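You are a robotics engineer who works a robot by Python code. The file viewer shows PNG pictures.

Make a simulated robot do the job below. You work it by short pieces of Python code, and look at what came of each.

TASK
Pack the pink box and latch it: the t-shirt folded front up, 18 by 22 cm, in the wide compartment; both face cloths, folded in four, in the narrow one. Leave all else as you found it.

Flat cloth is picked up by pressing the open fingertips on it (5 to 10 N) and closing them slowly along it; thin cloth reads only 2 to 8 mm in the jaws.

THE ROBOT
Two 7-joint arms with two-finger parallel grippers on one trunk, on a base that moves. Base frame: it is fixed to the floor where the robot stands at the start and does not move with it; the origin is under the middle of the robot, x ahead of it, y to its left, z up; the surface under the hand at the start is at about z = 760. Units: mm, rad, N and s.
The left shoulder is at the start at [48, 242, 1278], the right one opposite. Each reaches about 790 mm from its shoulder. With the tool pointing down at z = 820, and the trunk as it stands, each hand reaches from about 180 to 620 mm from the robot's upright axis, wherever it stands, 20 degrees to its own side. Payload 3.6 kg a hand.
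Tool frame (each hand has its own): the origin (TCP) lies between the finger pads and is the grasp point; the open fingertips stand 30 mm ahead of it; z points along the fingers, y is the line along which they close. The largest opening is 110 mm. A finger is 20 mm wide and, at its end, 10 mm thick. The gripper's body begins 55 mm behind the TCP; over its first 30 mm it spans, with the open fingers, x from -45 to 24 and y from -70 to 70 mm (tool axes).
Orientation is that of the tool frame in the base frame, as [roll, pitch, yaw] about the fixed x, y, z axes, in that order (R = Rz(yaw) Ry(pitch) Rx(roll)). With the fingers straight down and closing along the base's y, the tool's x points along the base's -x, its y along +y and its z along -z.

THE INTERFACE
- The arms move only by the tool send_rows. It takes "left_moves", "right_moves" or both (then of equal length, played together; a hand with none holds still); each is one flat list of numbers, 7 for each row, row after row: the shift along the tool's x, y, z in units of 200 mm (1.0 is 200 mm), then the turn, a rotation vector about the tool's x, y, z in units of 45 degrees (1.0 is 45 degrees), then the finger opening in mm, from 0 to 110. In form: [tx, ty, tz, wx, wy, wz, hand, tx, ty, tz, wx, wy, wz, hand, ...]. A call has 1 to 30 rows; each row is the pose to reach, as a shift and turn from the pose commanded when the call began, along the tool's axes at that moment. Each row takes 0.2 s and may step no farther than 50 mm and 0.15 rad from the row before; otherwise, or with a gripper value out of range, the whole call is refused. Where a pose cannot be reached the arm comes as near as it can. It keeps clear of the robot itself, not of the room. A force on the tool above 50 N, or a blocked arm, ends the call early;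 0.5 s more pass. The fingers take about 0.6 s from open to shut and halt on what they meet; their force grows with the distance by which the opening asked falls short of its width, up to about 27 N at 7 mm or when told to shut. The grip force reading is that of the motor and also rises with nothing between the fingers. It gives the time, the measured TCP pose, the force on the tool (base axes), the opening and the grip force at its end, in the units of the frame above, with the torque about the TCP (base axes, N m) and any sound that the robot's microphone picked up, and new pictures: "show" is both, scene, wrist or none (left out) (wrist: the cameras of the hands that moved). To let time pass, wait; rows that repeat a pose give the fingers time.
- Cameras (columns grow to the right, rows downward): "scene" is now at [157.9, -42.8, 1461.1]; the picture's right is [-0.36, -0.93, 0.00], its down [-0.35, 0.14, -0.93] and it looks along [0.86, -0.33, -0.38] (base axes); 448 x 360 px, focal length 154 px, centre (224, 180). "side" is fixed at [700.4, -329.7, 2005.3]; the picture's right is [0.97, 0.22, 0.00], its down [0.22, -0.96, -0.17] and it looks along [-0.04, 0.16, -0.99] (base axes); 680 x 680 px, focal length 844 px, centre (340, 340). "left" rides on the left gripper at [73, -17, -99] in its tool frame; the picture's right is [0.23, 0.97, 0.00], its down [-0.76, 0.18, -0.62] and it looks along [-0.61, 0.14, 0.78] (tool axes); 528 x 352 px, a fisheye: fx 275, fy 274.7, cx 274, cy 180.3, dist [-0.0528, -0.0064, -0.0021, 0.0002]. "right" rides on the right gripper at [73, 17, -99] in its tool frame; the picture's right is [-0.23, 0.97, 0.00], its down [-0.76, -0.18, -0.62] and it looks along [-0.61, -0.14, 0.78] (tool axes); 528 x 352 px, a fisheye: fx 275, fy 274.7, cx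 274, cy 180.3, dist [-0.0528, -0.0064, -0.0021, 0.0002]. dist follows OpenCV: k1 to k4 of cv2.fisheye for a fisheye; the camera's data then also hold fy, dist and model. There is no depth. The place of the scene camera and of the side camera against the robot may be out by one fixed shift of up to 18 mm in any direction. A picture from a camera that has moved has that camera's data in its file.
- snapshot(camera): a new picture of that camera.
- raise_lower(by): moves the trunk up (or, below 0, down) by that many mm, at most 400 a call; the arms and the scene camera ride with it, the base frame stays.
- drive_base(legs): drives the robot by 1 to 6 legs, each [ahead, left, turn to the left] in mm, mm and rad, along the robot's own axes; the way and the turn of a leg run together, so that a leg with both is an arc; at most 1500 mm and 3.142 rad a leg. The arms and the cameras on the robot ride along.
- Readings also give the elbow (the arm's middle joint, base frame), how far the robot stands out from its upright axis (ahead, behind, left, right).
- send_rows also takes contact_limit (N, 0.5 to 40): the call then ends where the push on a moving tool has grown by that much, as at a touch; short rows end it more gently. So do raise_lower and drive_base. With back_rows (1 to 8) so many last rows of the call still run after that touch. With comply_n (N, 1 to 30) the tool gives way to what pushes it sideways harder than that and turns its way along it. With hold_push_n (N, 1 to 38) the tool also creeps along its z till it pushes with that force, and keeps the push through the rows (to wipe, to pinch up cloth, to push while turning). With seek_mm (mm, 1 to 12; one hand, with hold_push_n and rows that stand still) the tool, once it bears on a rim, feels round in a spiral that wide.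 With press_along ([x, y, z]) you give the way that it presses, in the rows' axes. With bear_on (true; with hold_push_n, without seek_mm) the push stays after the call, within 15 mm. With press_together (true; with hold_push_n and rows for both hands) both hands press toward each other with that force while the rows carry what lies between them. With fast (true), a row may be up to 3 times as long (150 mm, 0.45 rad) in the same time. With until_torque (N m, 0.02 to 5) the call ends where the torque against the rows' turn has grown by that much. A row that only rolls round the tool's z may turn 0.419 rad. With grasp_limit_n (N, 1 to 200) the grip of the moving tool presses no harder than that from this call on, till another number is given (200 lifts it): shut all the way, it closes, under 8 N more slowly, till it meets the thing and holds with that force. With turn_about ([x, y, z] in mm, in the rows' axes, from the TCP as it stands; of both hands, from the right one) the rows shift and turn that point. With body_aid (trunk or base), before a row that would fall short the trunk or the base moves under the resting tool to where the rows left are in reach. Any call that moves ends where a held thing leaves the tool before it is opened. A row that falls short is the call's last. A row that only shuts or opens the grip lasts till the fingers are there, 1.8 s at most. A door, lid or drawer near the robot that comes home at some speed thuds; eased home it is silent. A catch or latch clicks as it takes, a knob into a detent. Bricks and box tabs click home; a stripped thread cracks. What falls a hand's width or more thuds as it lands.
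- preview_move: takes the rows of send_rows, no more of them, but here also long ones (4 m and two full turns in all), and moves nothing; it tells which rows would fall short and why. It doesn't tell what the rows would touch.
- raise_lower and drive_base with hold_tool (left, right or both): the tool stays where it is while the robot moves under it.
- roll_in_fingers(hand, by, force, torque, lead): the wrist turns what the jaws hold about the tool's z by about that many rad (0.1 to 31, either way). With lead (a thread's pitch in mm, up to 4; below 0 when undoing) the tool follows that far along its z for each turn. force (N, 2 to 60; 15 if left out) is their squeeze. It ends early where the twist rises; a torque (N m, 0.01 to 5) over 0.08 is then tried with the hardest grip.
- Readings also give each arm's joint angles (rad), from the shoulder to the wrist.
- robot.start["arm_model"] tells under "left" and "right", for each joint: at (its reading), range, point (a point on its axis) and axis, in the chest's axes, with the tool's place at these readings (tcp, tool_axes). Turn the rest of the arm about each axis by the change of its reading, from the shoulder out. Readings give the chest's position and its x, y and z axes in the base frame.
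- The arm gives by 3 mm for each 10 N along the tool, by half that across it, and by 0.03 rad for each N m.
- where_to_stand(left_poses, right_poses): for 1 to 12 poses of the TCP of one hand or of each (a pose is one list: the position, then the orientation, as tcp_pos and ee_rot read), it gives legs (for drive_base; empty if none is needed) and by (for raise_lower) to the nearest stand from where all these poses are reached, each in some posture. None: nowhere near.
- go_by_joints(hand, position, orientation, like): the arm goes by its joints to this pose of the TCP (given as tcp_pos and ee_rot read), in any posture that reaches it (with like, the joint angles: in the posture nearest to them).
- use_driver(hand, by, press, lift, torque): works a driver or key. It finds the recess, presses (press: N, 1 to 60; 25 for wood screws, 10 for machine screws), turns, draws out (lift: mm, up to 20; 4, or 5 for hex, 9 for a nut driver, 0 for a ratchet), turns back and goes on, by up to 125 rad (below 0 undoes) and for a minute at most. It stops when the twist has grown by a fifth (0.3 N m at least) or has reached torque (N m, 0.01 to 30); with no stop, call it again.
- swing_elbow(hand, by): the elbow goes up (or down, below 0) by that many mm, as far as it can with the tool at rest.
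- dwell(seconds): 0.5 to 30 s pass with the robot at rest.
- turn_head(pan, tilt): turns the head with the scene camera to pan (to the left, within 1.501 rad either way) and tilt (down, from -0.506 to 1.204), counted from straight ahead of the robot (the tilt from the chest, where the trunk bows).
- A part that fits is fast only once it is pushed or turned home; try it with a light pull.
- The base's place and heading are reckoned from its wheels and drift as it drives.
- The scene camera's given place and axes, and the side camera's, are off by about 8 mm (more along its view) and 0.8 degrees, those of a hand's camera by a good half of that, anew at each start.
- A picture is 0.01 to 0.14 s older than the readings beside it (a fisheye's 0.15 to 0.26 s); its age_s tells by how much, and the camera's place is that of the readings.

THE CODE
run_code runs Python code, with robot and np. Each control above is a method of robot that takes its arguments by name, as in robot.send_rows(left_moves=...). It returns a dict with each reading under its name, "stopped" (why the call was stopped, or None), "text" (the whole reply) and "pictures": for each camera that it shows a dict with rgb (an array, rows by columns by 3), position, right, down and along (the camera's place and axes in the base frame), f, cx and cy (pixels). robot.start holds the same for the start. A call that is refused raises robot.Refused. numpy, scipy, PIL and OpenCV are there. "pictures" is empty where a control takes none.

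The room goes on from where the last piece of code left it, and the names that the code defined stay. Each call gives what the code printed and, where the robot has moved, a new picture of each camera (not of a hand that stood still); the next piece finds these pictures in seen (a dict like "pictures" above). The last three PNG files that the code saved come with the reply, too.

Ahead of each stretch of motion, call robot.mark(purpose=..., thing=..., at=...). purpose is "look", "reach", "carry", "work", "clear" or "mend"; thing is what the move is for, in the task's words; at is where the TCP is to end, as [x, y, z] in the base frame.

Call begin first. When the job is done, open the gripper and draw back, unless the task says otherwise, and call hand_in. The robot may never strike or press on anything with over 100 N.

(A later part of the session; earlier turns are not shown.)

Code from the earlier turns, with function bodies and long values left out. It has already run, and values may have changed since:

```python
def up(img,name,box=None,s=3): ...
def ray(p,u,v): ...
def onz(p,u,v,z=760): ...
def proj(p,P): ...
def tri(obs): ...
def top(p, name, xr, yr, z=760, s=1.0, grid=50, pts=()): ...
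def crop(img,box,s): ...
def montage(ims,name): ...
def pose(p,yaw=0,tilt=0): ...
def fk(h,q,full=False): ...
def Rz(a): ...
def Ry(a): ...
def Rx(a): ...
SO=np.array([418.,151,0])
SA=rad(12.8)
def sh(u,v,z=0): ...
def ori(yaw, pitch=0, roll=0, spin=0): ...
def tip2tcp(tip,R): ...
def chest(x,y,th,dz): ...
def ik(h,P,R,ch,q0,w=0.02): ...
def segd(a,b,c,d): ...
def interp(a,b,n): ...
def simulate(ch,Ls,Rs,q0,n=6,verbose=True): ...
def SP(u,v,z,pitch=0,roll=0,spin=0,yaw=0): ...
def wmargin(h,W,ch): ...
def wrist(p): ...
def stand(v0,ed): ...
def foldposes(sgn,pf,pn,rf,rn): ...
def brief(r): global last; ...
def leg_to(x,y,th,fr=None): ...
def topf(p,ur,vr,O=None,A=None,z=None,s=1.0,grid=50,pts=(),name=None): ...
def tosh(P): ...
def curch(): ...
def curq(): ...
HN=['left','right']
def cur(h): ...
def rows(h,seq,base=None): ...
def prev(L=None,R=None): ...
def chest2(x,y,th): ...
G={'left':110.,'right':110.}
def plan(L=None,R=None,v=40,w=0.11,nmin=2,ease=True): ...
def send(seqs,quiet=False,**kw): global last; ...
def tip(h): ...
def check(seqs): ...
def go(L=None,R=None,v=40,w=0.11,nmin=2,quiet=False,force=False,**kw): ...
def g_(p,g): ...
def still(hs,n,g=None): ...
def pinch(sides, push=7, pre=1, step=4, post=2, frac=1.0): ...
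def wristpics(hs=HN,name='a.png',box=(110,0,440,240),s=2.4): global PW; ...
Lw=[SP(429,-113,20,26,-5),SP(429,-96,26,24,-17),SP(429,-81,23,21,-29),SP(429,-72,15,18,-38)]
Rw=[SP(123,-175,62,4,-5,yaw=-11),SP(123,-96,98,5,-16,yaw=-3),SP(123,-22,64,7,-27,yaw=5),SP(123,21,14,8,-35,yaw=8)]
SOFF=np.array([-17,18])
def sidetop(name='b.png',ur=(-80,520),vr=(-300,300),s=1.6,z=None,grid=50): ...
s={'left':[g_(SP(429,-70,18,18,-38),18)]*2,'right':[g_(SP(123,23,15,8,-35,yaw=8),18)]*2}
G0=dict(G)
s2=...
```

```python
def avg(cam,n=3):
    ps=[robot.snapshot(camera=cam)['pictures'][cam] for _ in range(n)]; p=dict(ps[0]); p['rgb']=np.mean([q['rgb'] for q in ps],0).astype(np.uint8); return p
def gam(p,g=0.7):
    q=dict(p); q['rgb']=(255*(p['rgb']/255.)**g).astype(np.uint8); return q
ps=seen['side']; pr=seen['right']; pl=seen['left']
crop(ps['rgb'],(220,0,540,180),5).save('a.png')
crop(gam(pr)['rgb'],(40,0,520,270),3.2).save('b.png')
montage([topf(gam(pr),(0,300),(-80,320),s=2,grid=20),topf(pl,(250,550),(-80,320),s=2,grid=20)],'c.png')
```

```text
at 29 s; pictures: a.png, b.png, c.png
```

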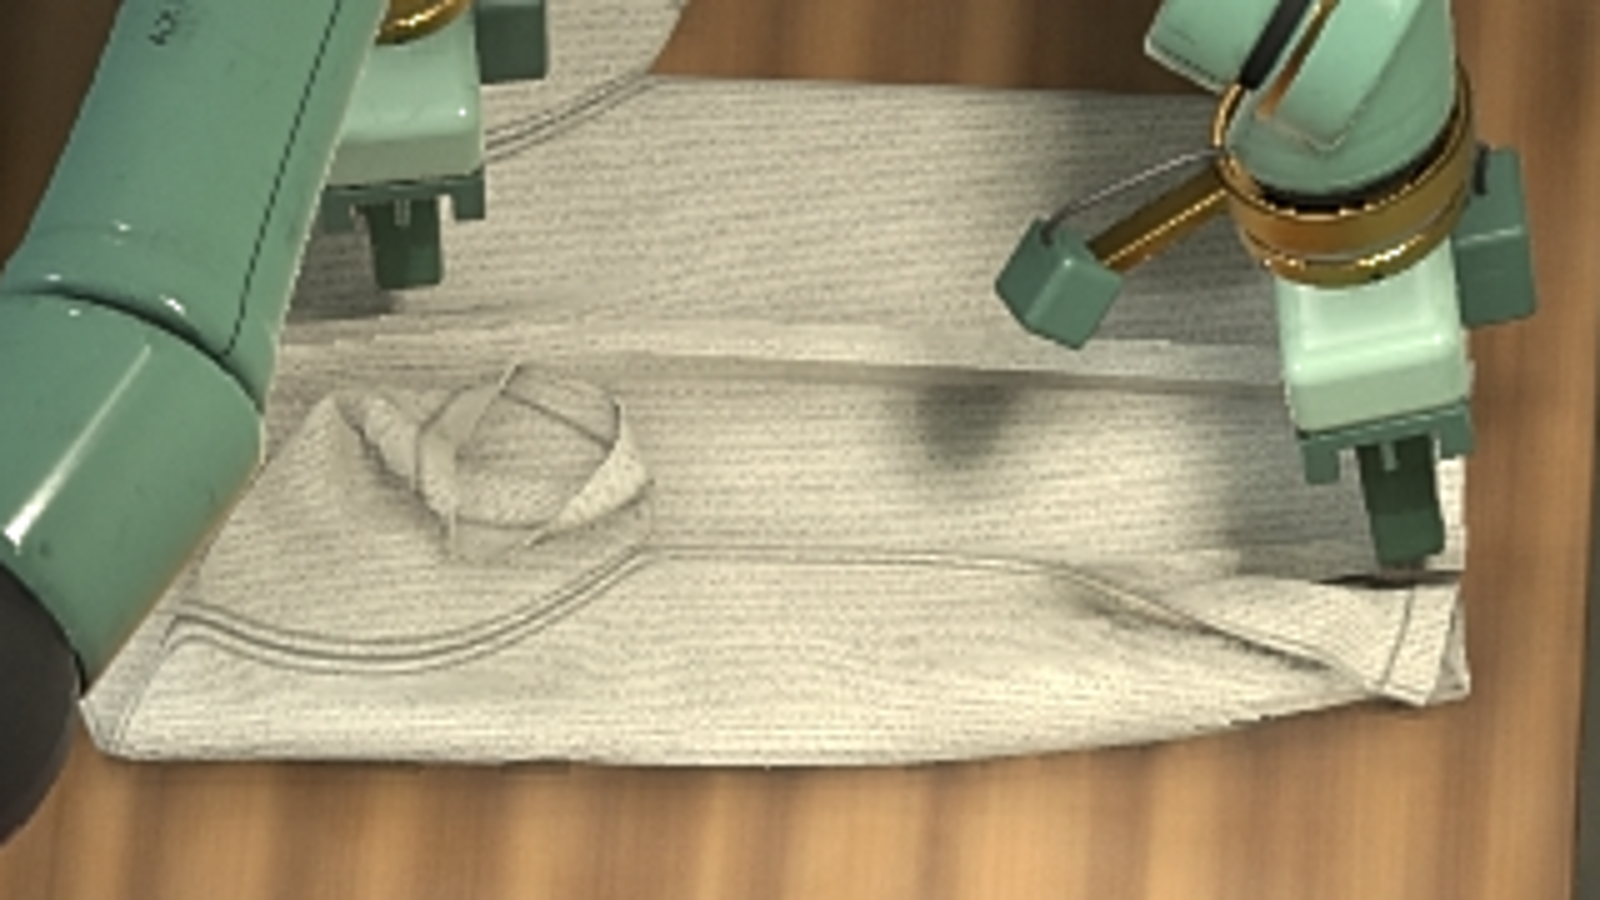

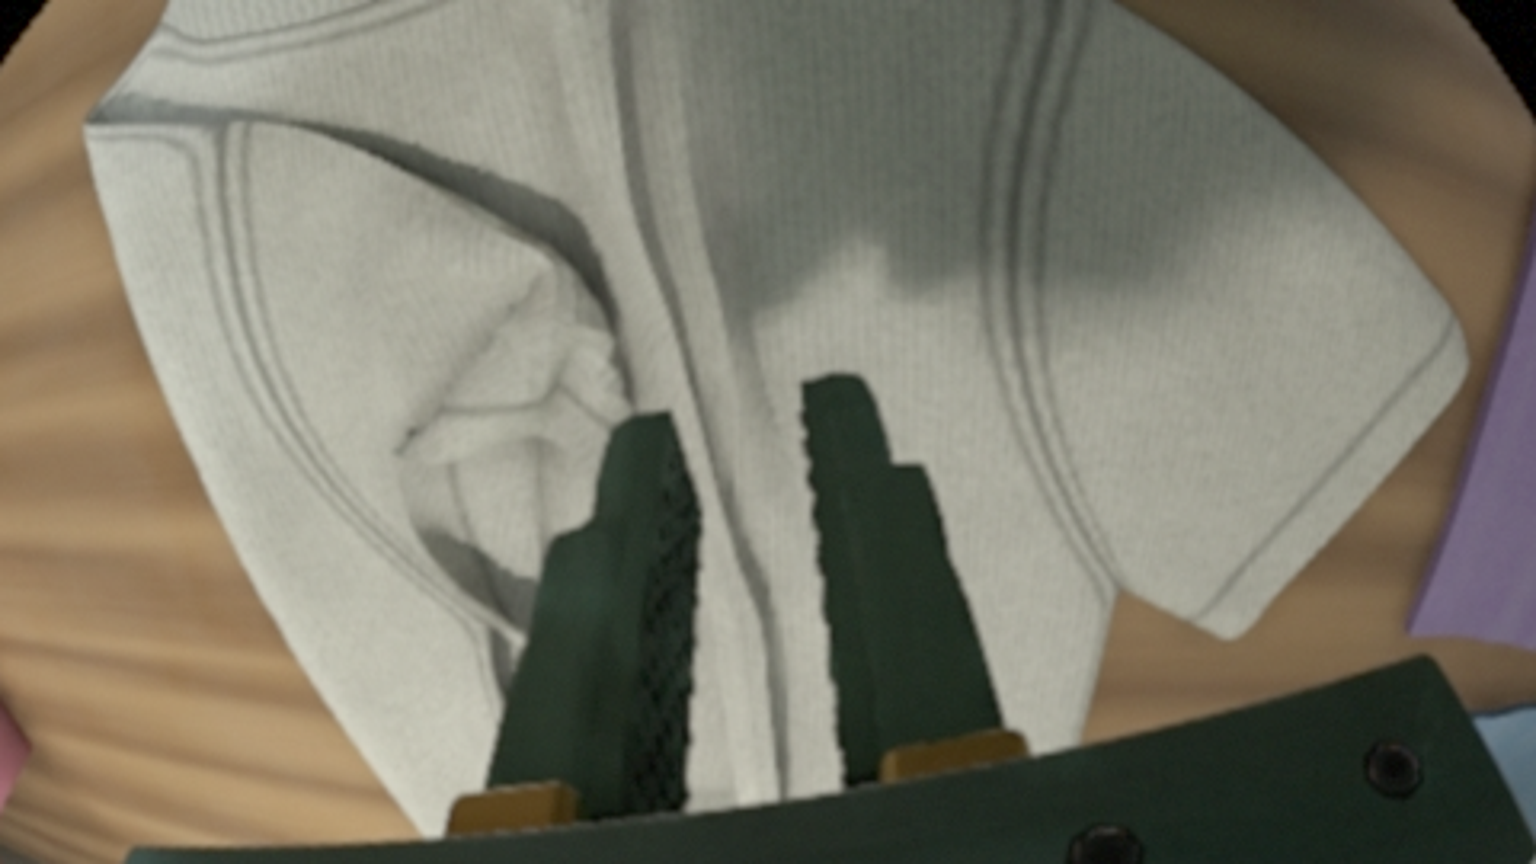

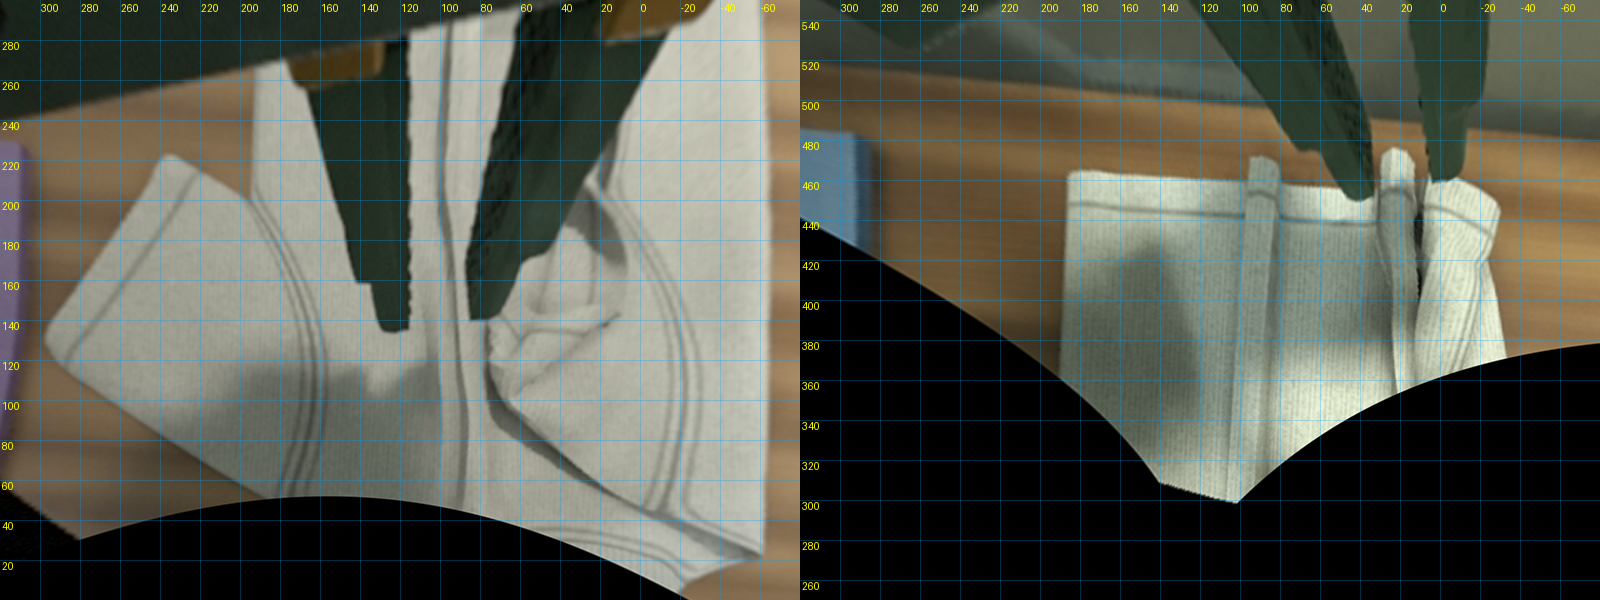

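```python
robot.mark(purpose="mend",thing="t-shirt",at=list(map(float,sh(115,-93,35))))
LP=lambda u,v,z:SP(u,v,z,18,4,yaw=-35)
RP=lambda u,v,z:SP(u,v,z,0,4,yaw=-3)
r=go([g_(LP(386,-16,42),0),LP(380,-20,15)],[g_(RP(116,15,50),0),RP(113,-2,12)],v=30,quiet=True)
r=send(still(HN,5),hold_push_n=4)
wristpics()
```

```text
9 rows: every row is in reach
   left tip [381.8 -20.3  15. ] err [1.8 0.1 0. ] F [-0.1, -0.1, 0.3] open 0.1
   right tip [111.1  -0.4  13.7] err [-2.1  1.3  1.7] F [0.8, 0.3, -0.4] open 0.0
t 33.0 stopped None
 l pos [787.3, 216.1, 798.0] rot [3.067, 0.312, 2.729] F [-0.9, 0.0, 2.0] open 0.1 gf 21.6 q [ 1.88  0.47 -1.85  1.48  1.71 -1.44  1.54] elb [ 657.  497. 1052.]
 r pos [526.0, 173.4, 796.5] rot [3.074, -0.006, -2.972] F [0.1, -0.5, 0.2] open 0.0 gf 20.5 q [ 1.72  0.25 -1.65  1.9  -2.23  1.74 -2.61] elb [ 408.  -99. 1012.]
 base [134.1, 341.5, -0.421] chest [229.5, 297.7, 1059.4] out [670.0, 319.0, 431.0, 344.0]
 left_mean force: [0.06, 0.09, 0.44]
 right_mean force: [-0.15, 0.12, 0.3]
 left joints allow a turn about the tool's z of: [4.538, -1.396]
 right joints allow a turn about the tool's z of: [5.934, -0.524]
   left tip [383.3 -22.    9.5] err [ 1.8 -1.3 -5.5] F [-0.9, 0.0, 2.0] open 0.1
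   right tip [110.2  -0.1   6.6] err [-0.9  0.1 -7.1] F [0.1, -0.5, 0.2] open 0.0
at 33 s; pictures: scene, right, left, side, a.png
```

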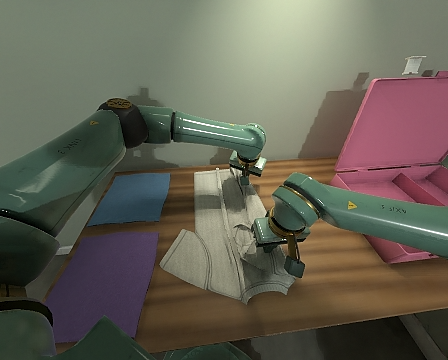

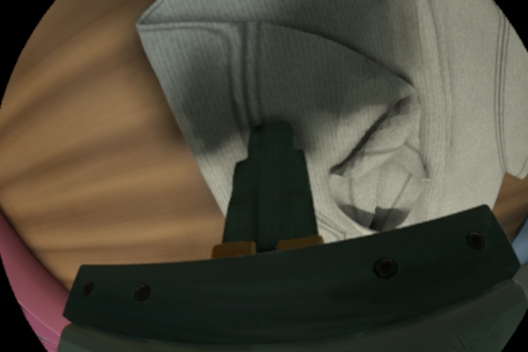

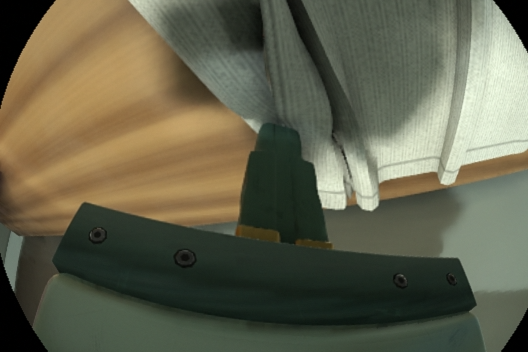

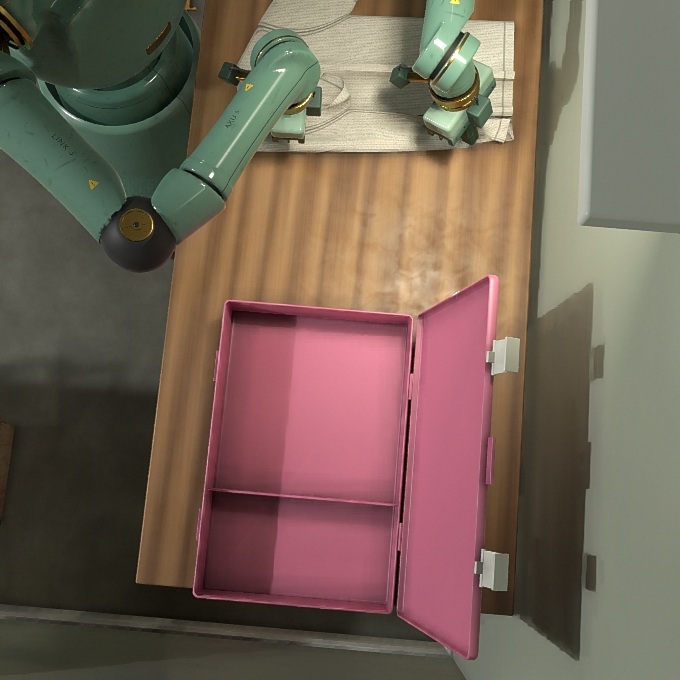

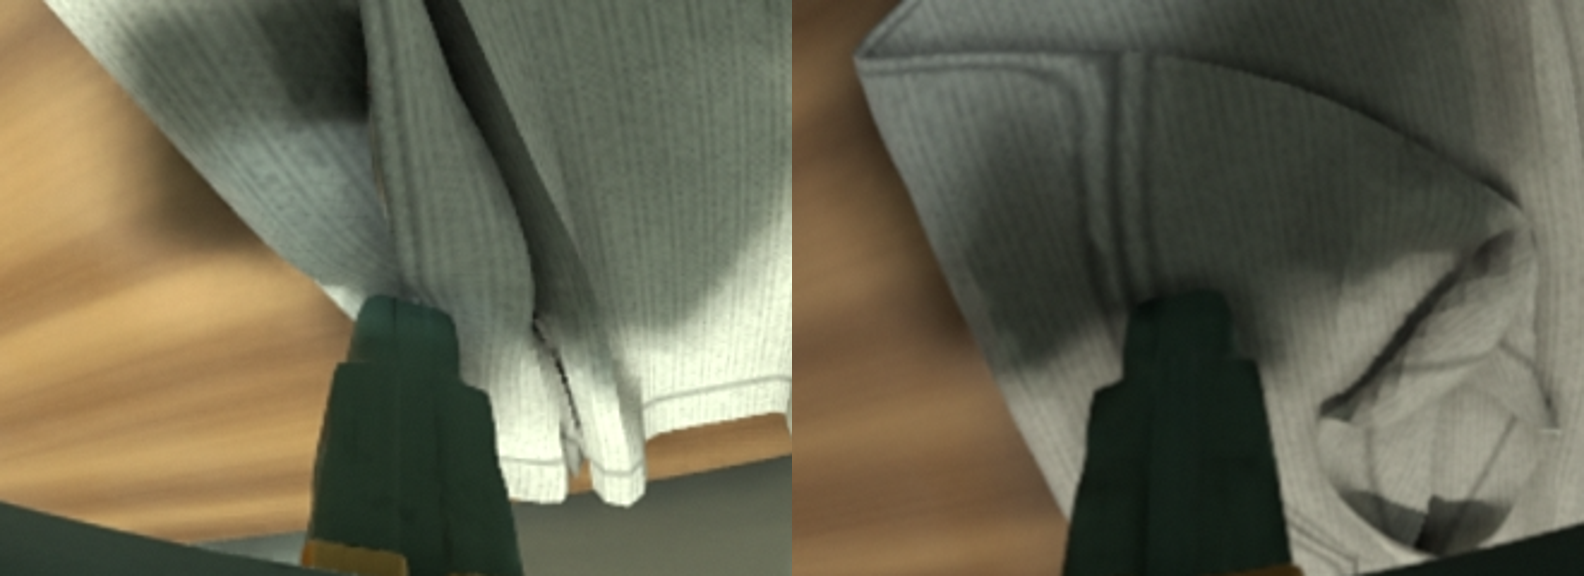

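```python
def dv(du,dv_,dz=0): return Rz(SA)@np.array([du,dv_,dz],float)
def slide(d,n,pre=0,post=0):
    x=np.linspace(0,1,n+1)[1:]; x=x-0.5*np.sin(2*np.pi*x)/(2*np.pi); x=np.r_[[0]*pre,x,[1]*post]
    return {h:[(cur(h)[0]+d[h]*t,cur(h)[1],G[h]) for t in x] for h in d}
s=slide({'left':dv(-12,-108),'right':dv(-12,-94)},10,pre=4)
if check(s):
    r=send(s,hold_push_n=4)
    wristpics(box=(60,0,500,240),s=1.8); _=sidetop(s=1.3)
```

```text
14 rows: every row is in reach
t 36.2 stopped None
 l pos [800.0, 109.4, 796.0] rot [3.067, 0.312, 2.729] F [1.0, 1.0, 1.5] open 0.1 gf 21.5 q [ 1.8   0.08 -1.77  0.94  1.78 -1.47  1.38] elb [ 632.  383. 1033.]
 r pos [536.0, 81.0, 795.7] rot [3.072, -0.002, -2.971] F [0.5, 2.7, 6.0] open 0.0 gf 20.8 q [ 1.76  0.49 -1.68  1.91 -2.17  1.68 -2.82] elb [ 361. -157. 1021.]
 base [134.1, 341.5, -0.421] chest [229.1, 297.8, 1059.4] out [724.0, 319.0, 312.0, 423.0]
 left joints allow a turn about the tool's z of: [4.363, -1.571]
 right joints allow a turn about the tool's z of: [6.283, -0.175]
   left tip [ 372.  -128.9    7.5] err [ 0.5  1.3 -2. ] F [1.0, 1.0, 1.5] open 0.1
   right tip [ 99.6 -92.3   5.8] err [ 0.9  1.9 -0.8] F [0.5, 2.7, 6.0] open 0.0
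at 36 s; pictures: scene, right, left, side, a.png, b.png
```

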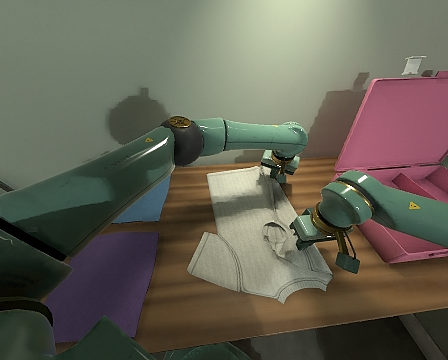

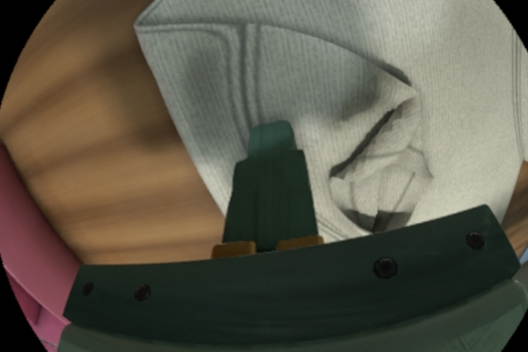

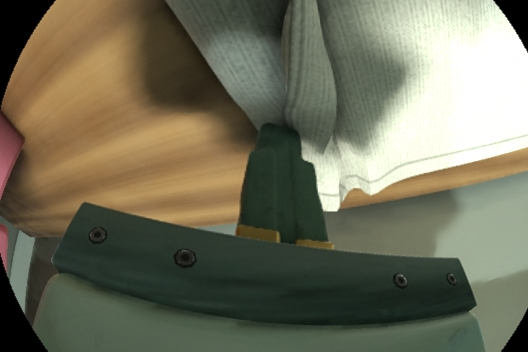

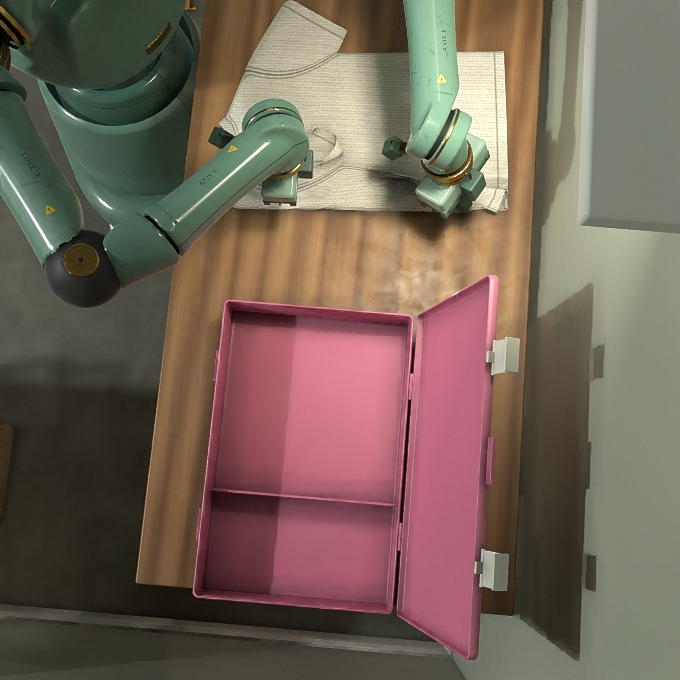

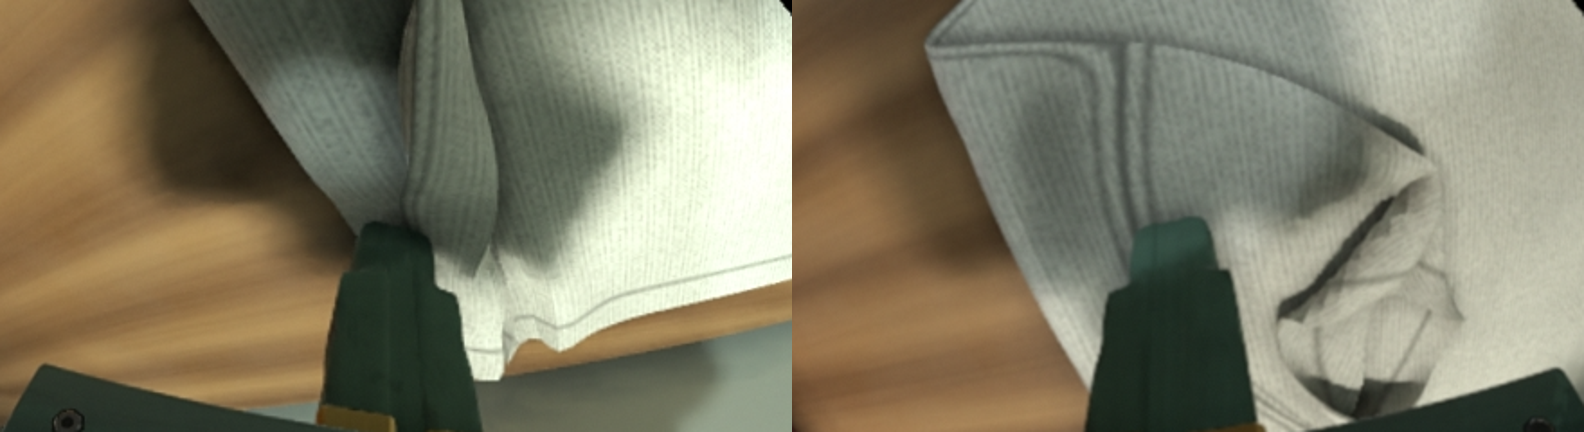

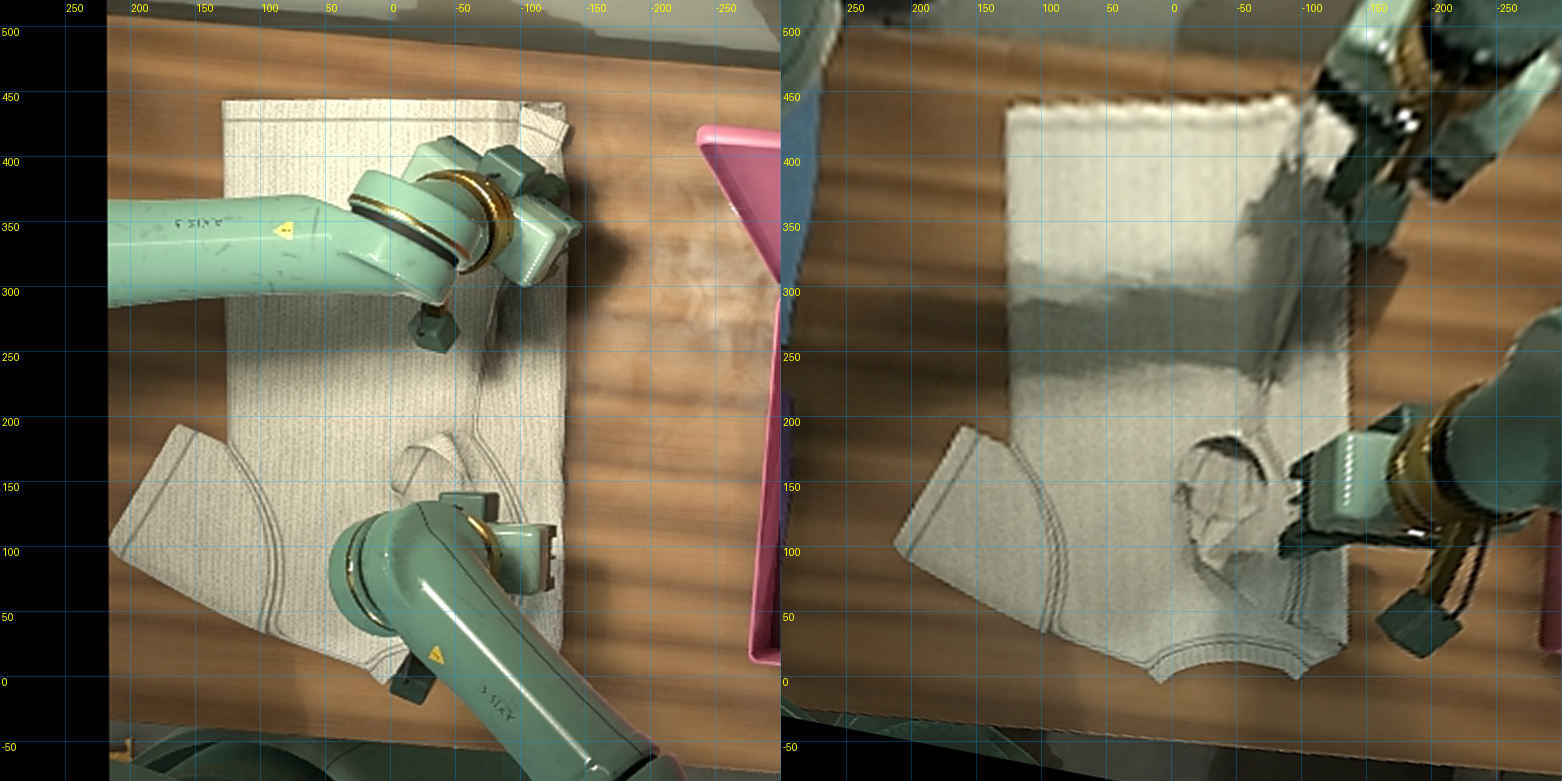

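```python
def spread(ws,n=9,sg=1,pre=1):
    out={}
    for h,w in ws.items():
        p,R=cur(h); gs=[0]*pre+list(np.linspace(13,w,n))+[w]; lag=[0]+gs[:-1]
        out[h]=[(p+R[:,1]*sg*(g+l)/4,R,g) for g,l in zip(gs,lag)]
    return out
r=send(spread({'left':85,'right':110}),hold_push_n=5)
wristpics(box=(60,0,500,240),s=1.8); _=sidetop(s=1.3)
```

```text
t 38.8 stopped None
 l pos [817.6, 147.2, 794.5] rot [3.073, 0.31, 2.732] F [-2.8, -2.6, 3.5] open 84.8 gf 0.1 q [ 1.8   0.21 -1.76  1.05  1.75 -1.45  1.36] elb [ 644.  415. 1032.]
 r pos [527.3, 134.1, 798.4] rot [3.081, -0.005, -2.968] F [0.9, -0.6, 3.4] open 109.6 gf 0.1 q [ 1.76  0.36 -1.68  1.93 -2.2   1.71 -2.68] elb [ 391. -131. 1021.]
 base [134.1, 341.5, -0.421] chest [229.5, 297.9, 1060.8] out [725.0, 319.0, 351.0, 381.0]
 left joints allow a turn about the tool's z of: [4.363, -1.571]
 right joints allow a turn about the tool's z of: [6.109, -0.349]
   left tip [397.4 -96.    6. ] err [ 1.5 -1.4 -4.5] F [-2.8, -2.6, 3.5] open 84.8
   right tip [102.8 -38.9   8.5] err [ 0.6 -1.  -1.1] F [0.9, -0.6, 3.4] open 109.6
at 39 s; pictures: scene, right, left, side, a.png, b.png
```

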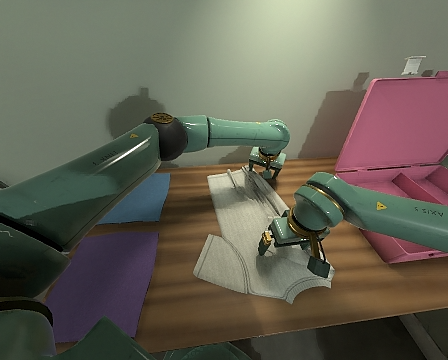

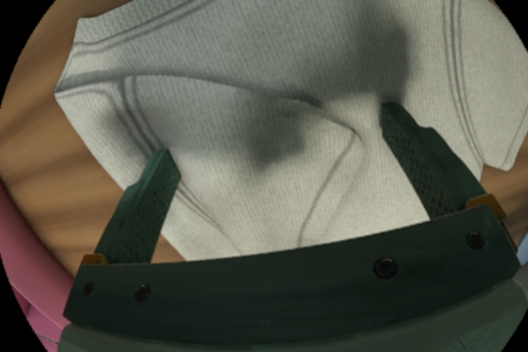

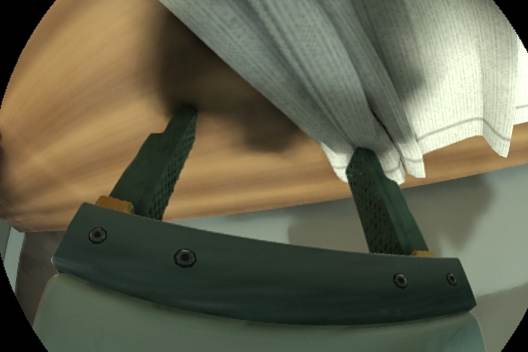

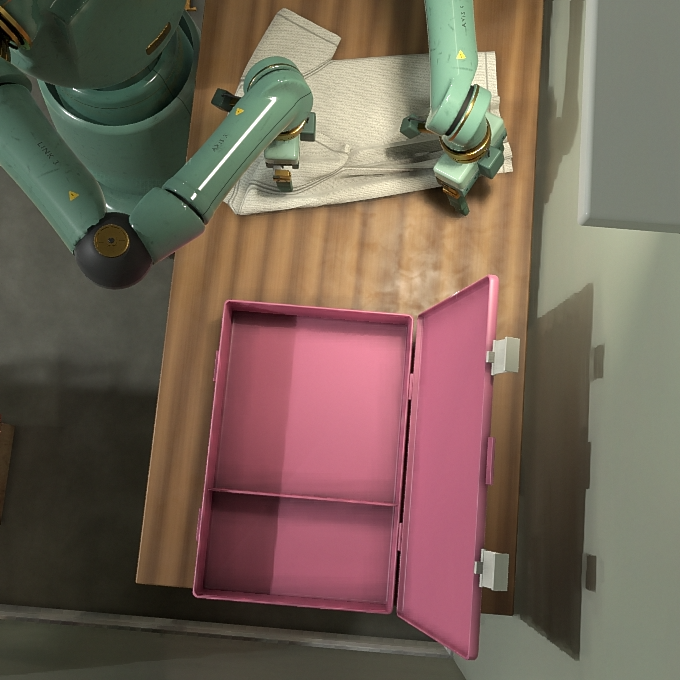

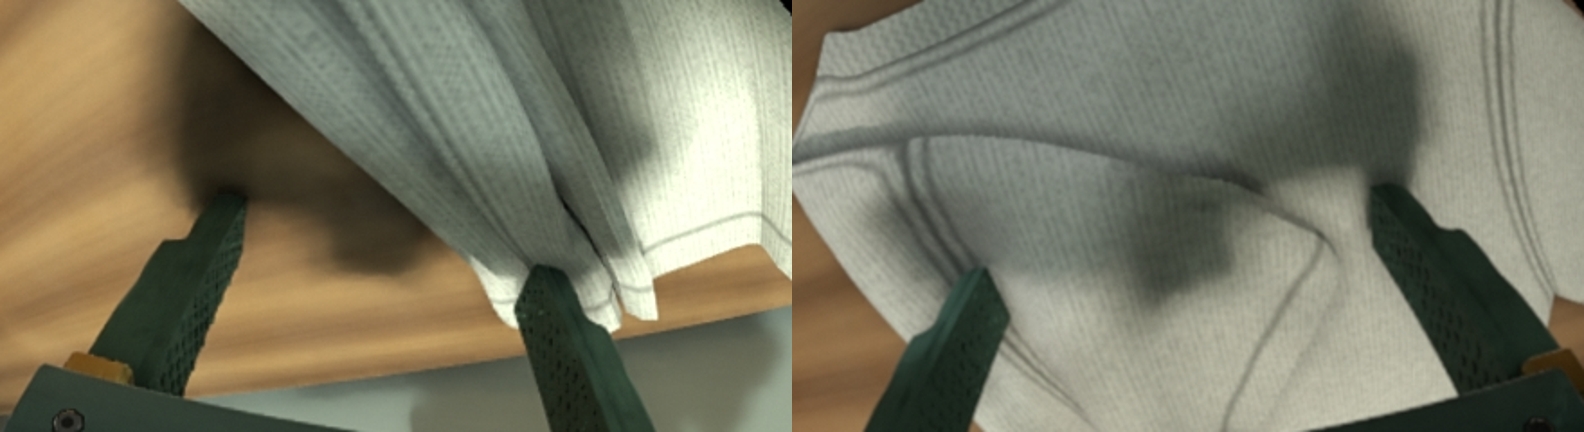

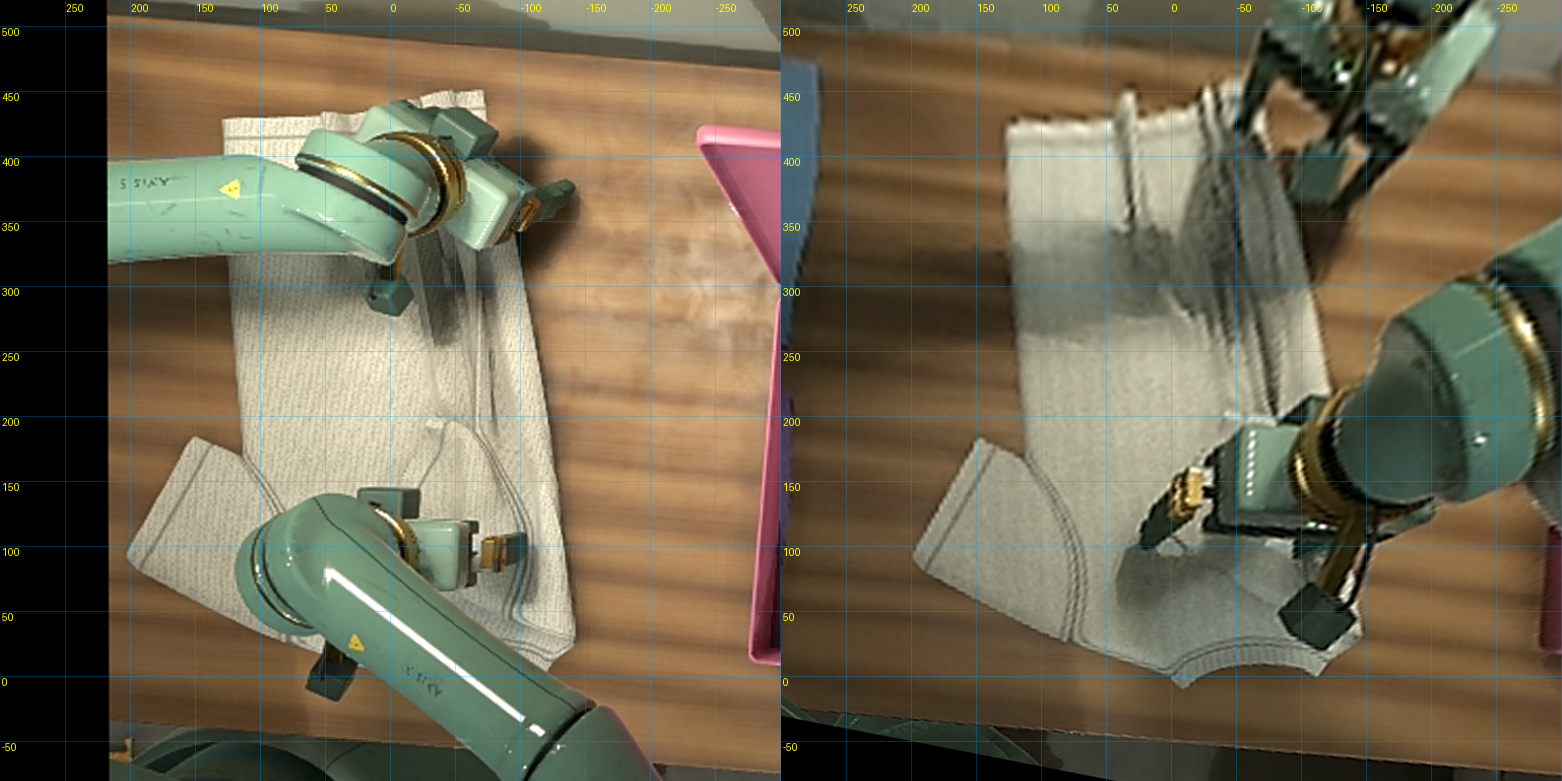

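```python
robot.mark(purpose="mend",thing="t-shirt",at=list(map(float,sh(360,-133,35))))
p,R=cur('left'); yh=R[:,1].copy(); yh[2]=0; yh/=np.linalg.norm(yh)
gs=list(np.linspace(85,25,7)[1:])+[25,25]; lag=[85]+gs[:-1]; ex=np.linspace(0,1,9)[1:]
s={'left':[(p-R[:,1]*(85-(g+l)/2)/2+np.array([0,0,R[2,1]*(85-(g+l)/2)*0.8])+(-yh*24+dv(2,-3))*e,R,g) for g,l,e in zip(gs,lag,ex)]}
if check(s):
    r=send(s,hold_push_n=5)
    wristpics(box=(60,0,500,240),s=1.8); _=sidetop(s=1.3)
```

```text
8 rows: every row is in reach
t 41.3 stopped None
 l pos [799.2, 96.4, 794.8] rot [3.061, 0.312, 2.727] F [1.2, 0.5, 4.6] open 24.9 gf 0.9 q [ 1.78  0.02 -1.74  0.84  1.76 -1.48  1.34] elb [ 622.  364. 1024.]
 r pos [527.7, 134.2, 798.7] rot [3.081, -0.004, -2.969] F [1.0, -0.5, 3.8] open 109.6 gf 0.3 q [ 1.76  0.36 -1.68  1.93 -2.19  1.71 -2.68] elb [ 391. -127. 1020.]
 base [134.1, 341.5, -0.421] chest [229.6, 298.1, 1060.9] out [731.0, 319.0, 299.0, 381.0]
 left joints allow a turn about the tool's z of: [4.363, -1.745]
   left tip [ 368.4 -141.2    6.3] err [-0.6  1.6 -0.9] F [1.2, 0.5, 4.6] open 24.9
at 41 s; pictures: scene, left, side, a.png, b.png
```

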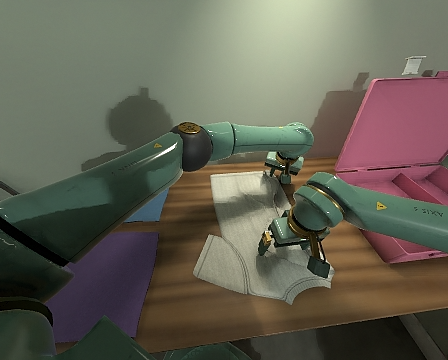

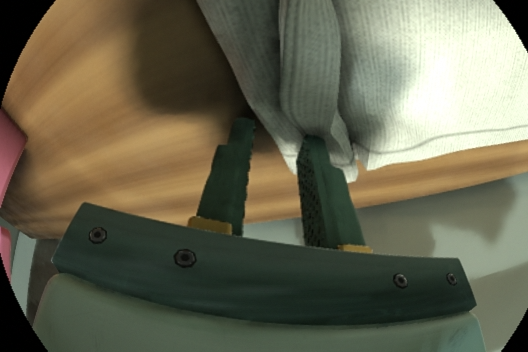

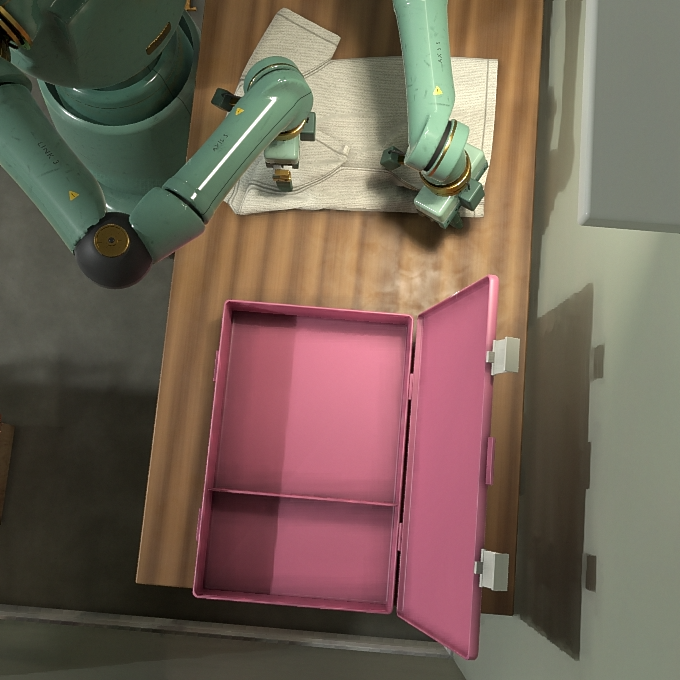

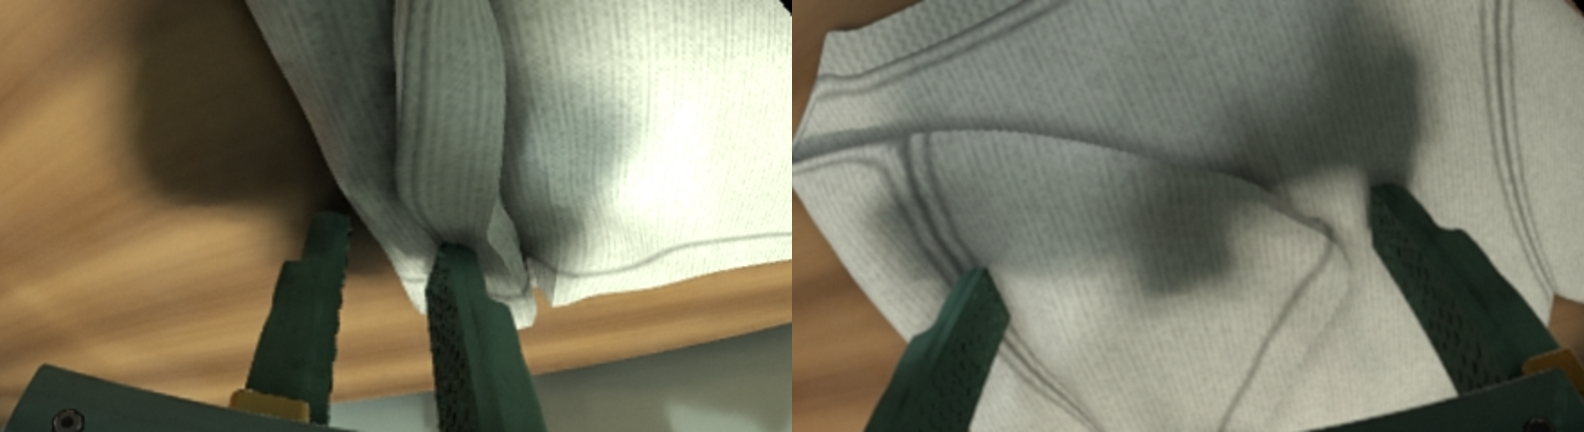

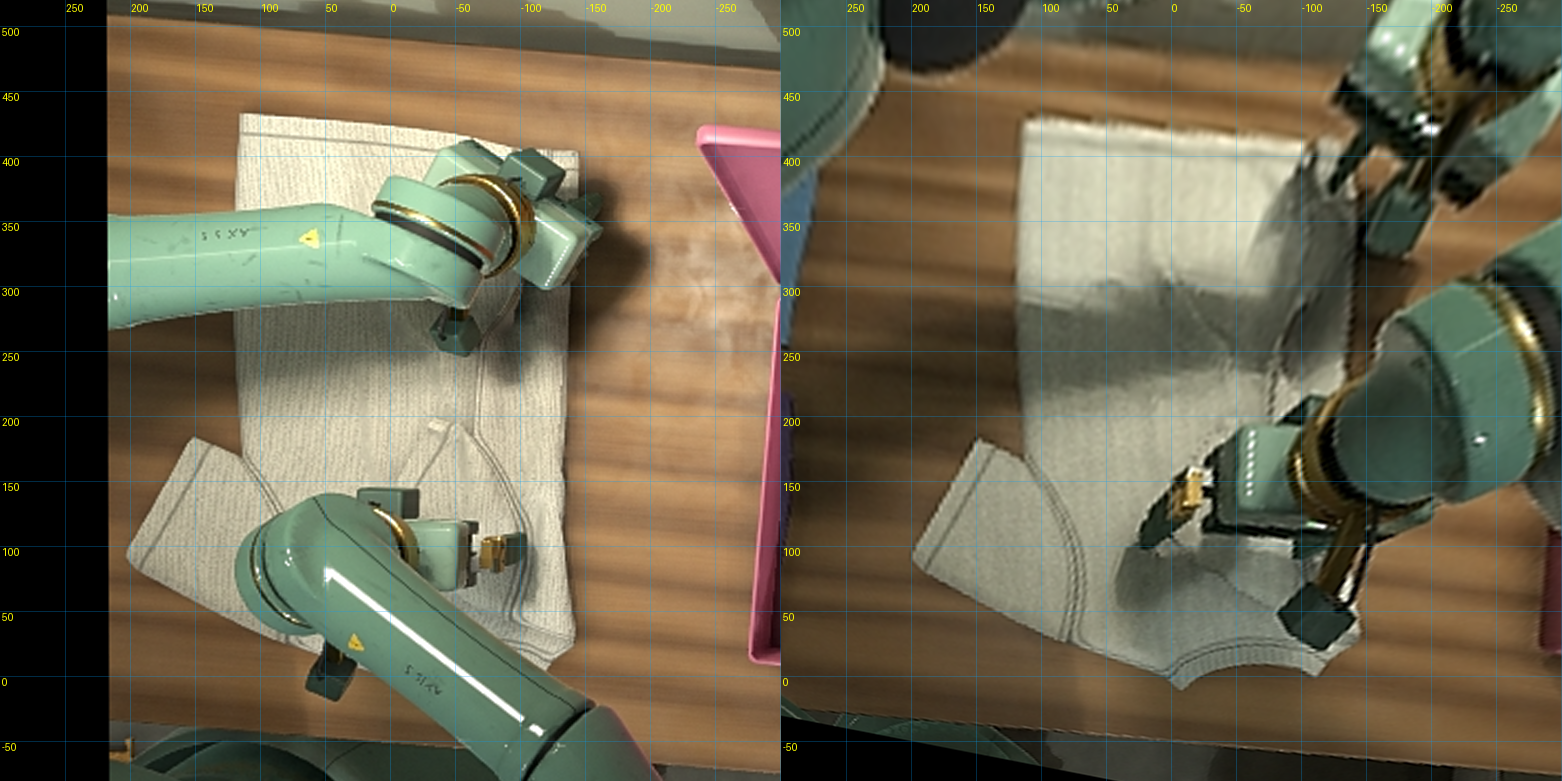

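```python
robot.mark(purpose="mend",thing="t-shirt",at=list(map(float,cur('left')[0]+dv(39,12))))
s=slide({'left':dv(39,12)},5)
if check(s):
    r=send(s,hold_push_n=4,quiet=True)
    wristpics(box=(60,0,500,240),s=1.8); _=sidetop(s=1.3)
```

```text
5 rows: every row is in reach
   left tip [ 406.5 -130.5    8.4] err [-0.6 -1.3  2.1] F [-0.2, -0.2, 0.9] open 24.8
at 43 s; pictures: scene, left, side, a.png, b.png
```

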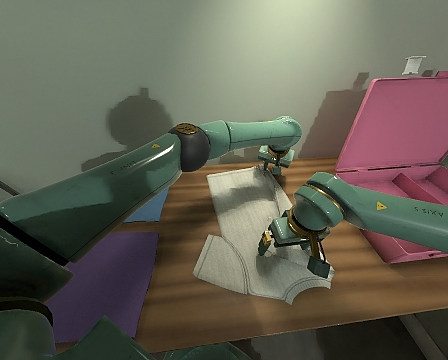

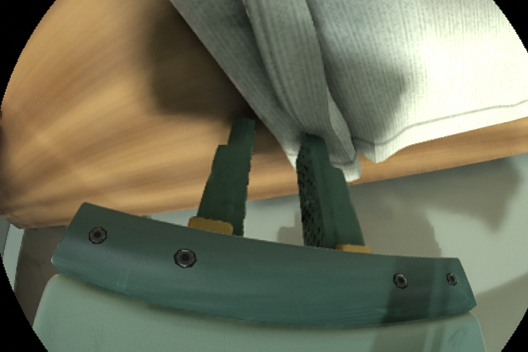

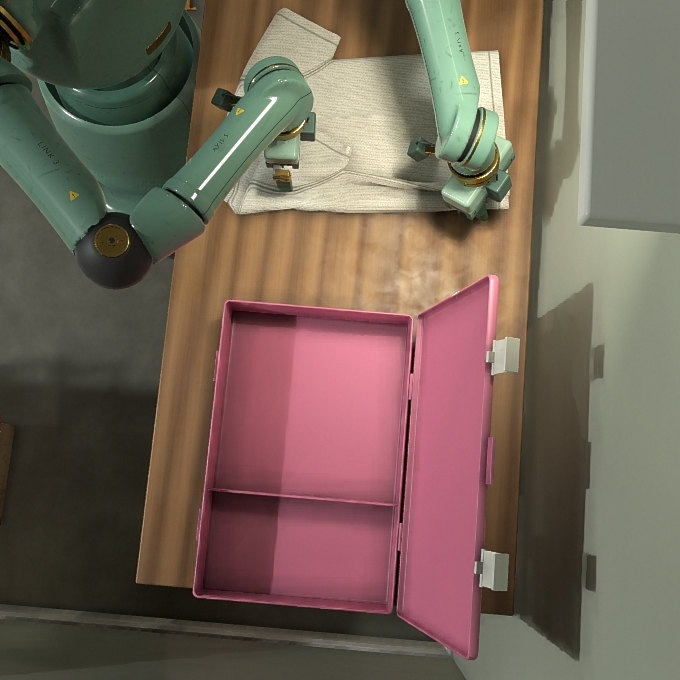

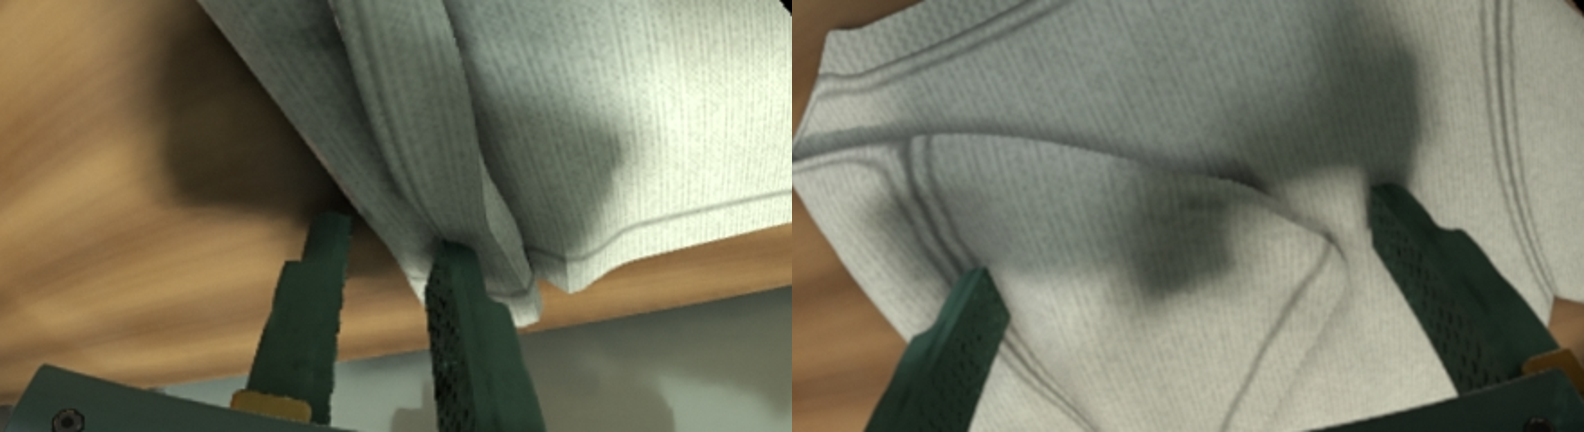

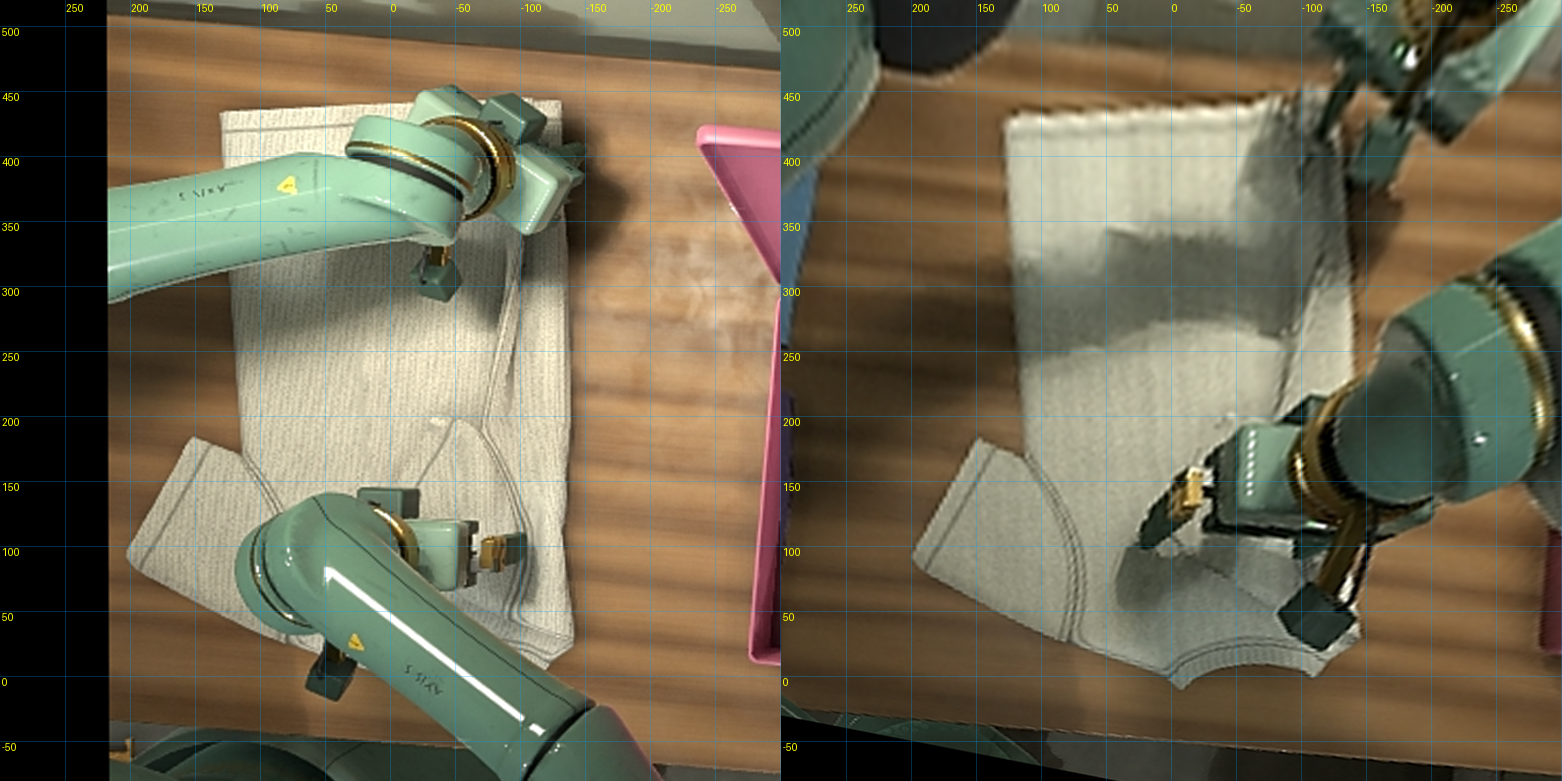

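```python
robot.mark(purpose="mend",thing="t-shirt",at=list(map(float,SP(350,-110,45,8,4,yaw=-45)[0])))
r=go([LP(404,-130,28),SP(350,-110,45,8,4,yaw=-45)],None,v=25,quiet=True)
wristpics(['left'],box=(60,0,500,240),s=3); p,q=sidetop(s=1.3)
crop(p['rgb'],(380,130,540,240),8).save('c.png')
```

```text
4 rows: every row is in reach
   left tip [ 349.5 -109.    45.4] err [-0.7  1.   0.4] F [-0.3, 0.0, -0.6] open 24.8
at 44 s; pictures: scene, left, side, a.png, b.png, c.png
```

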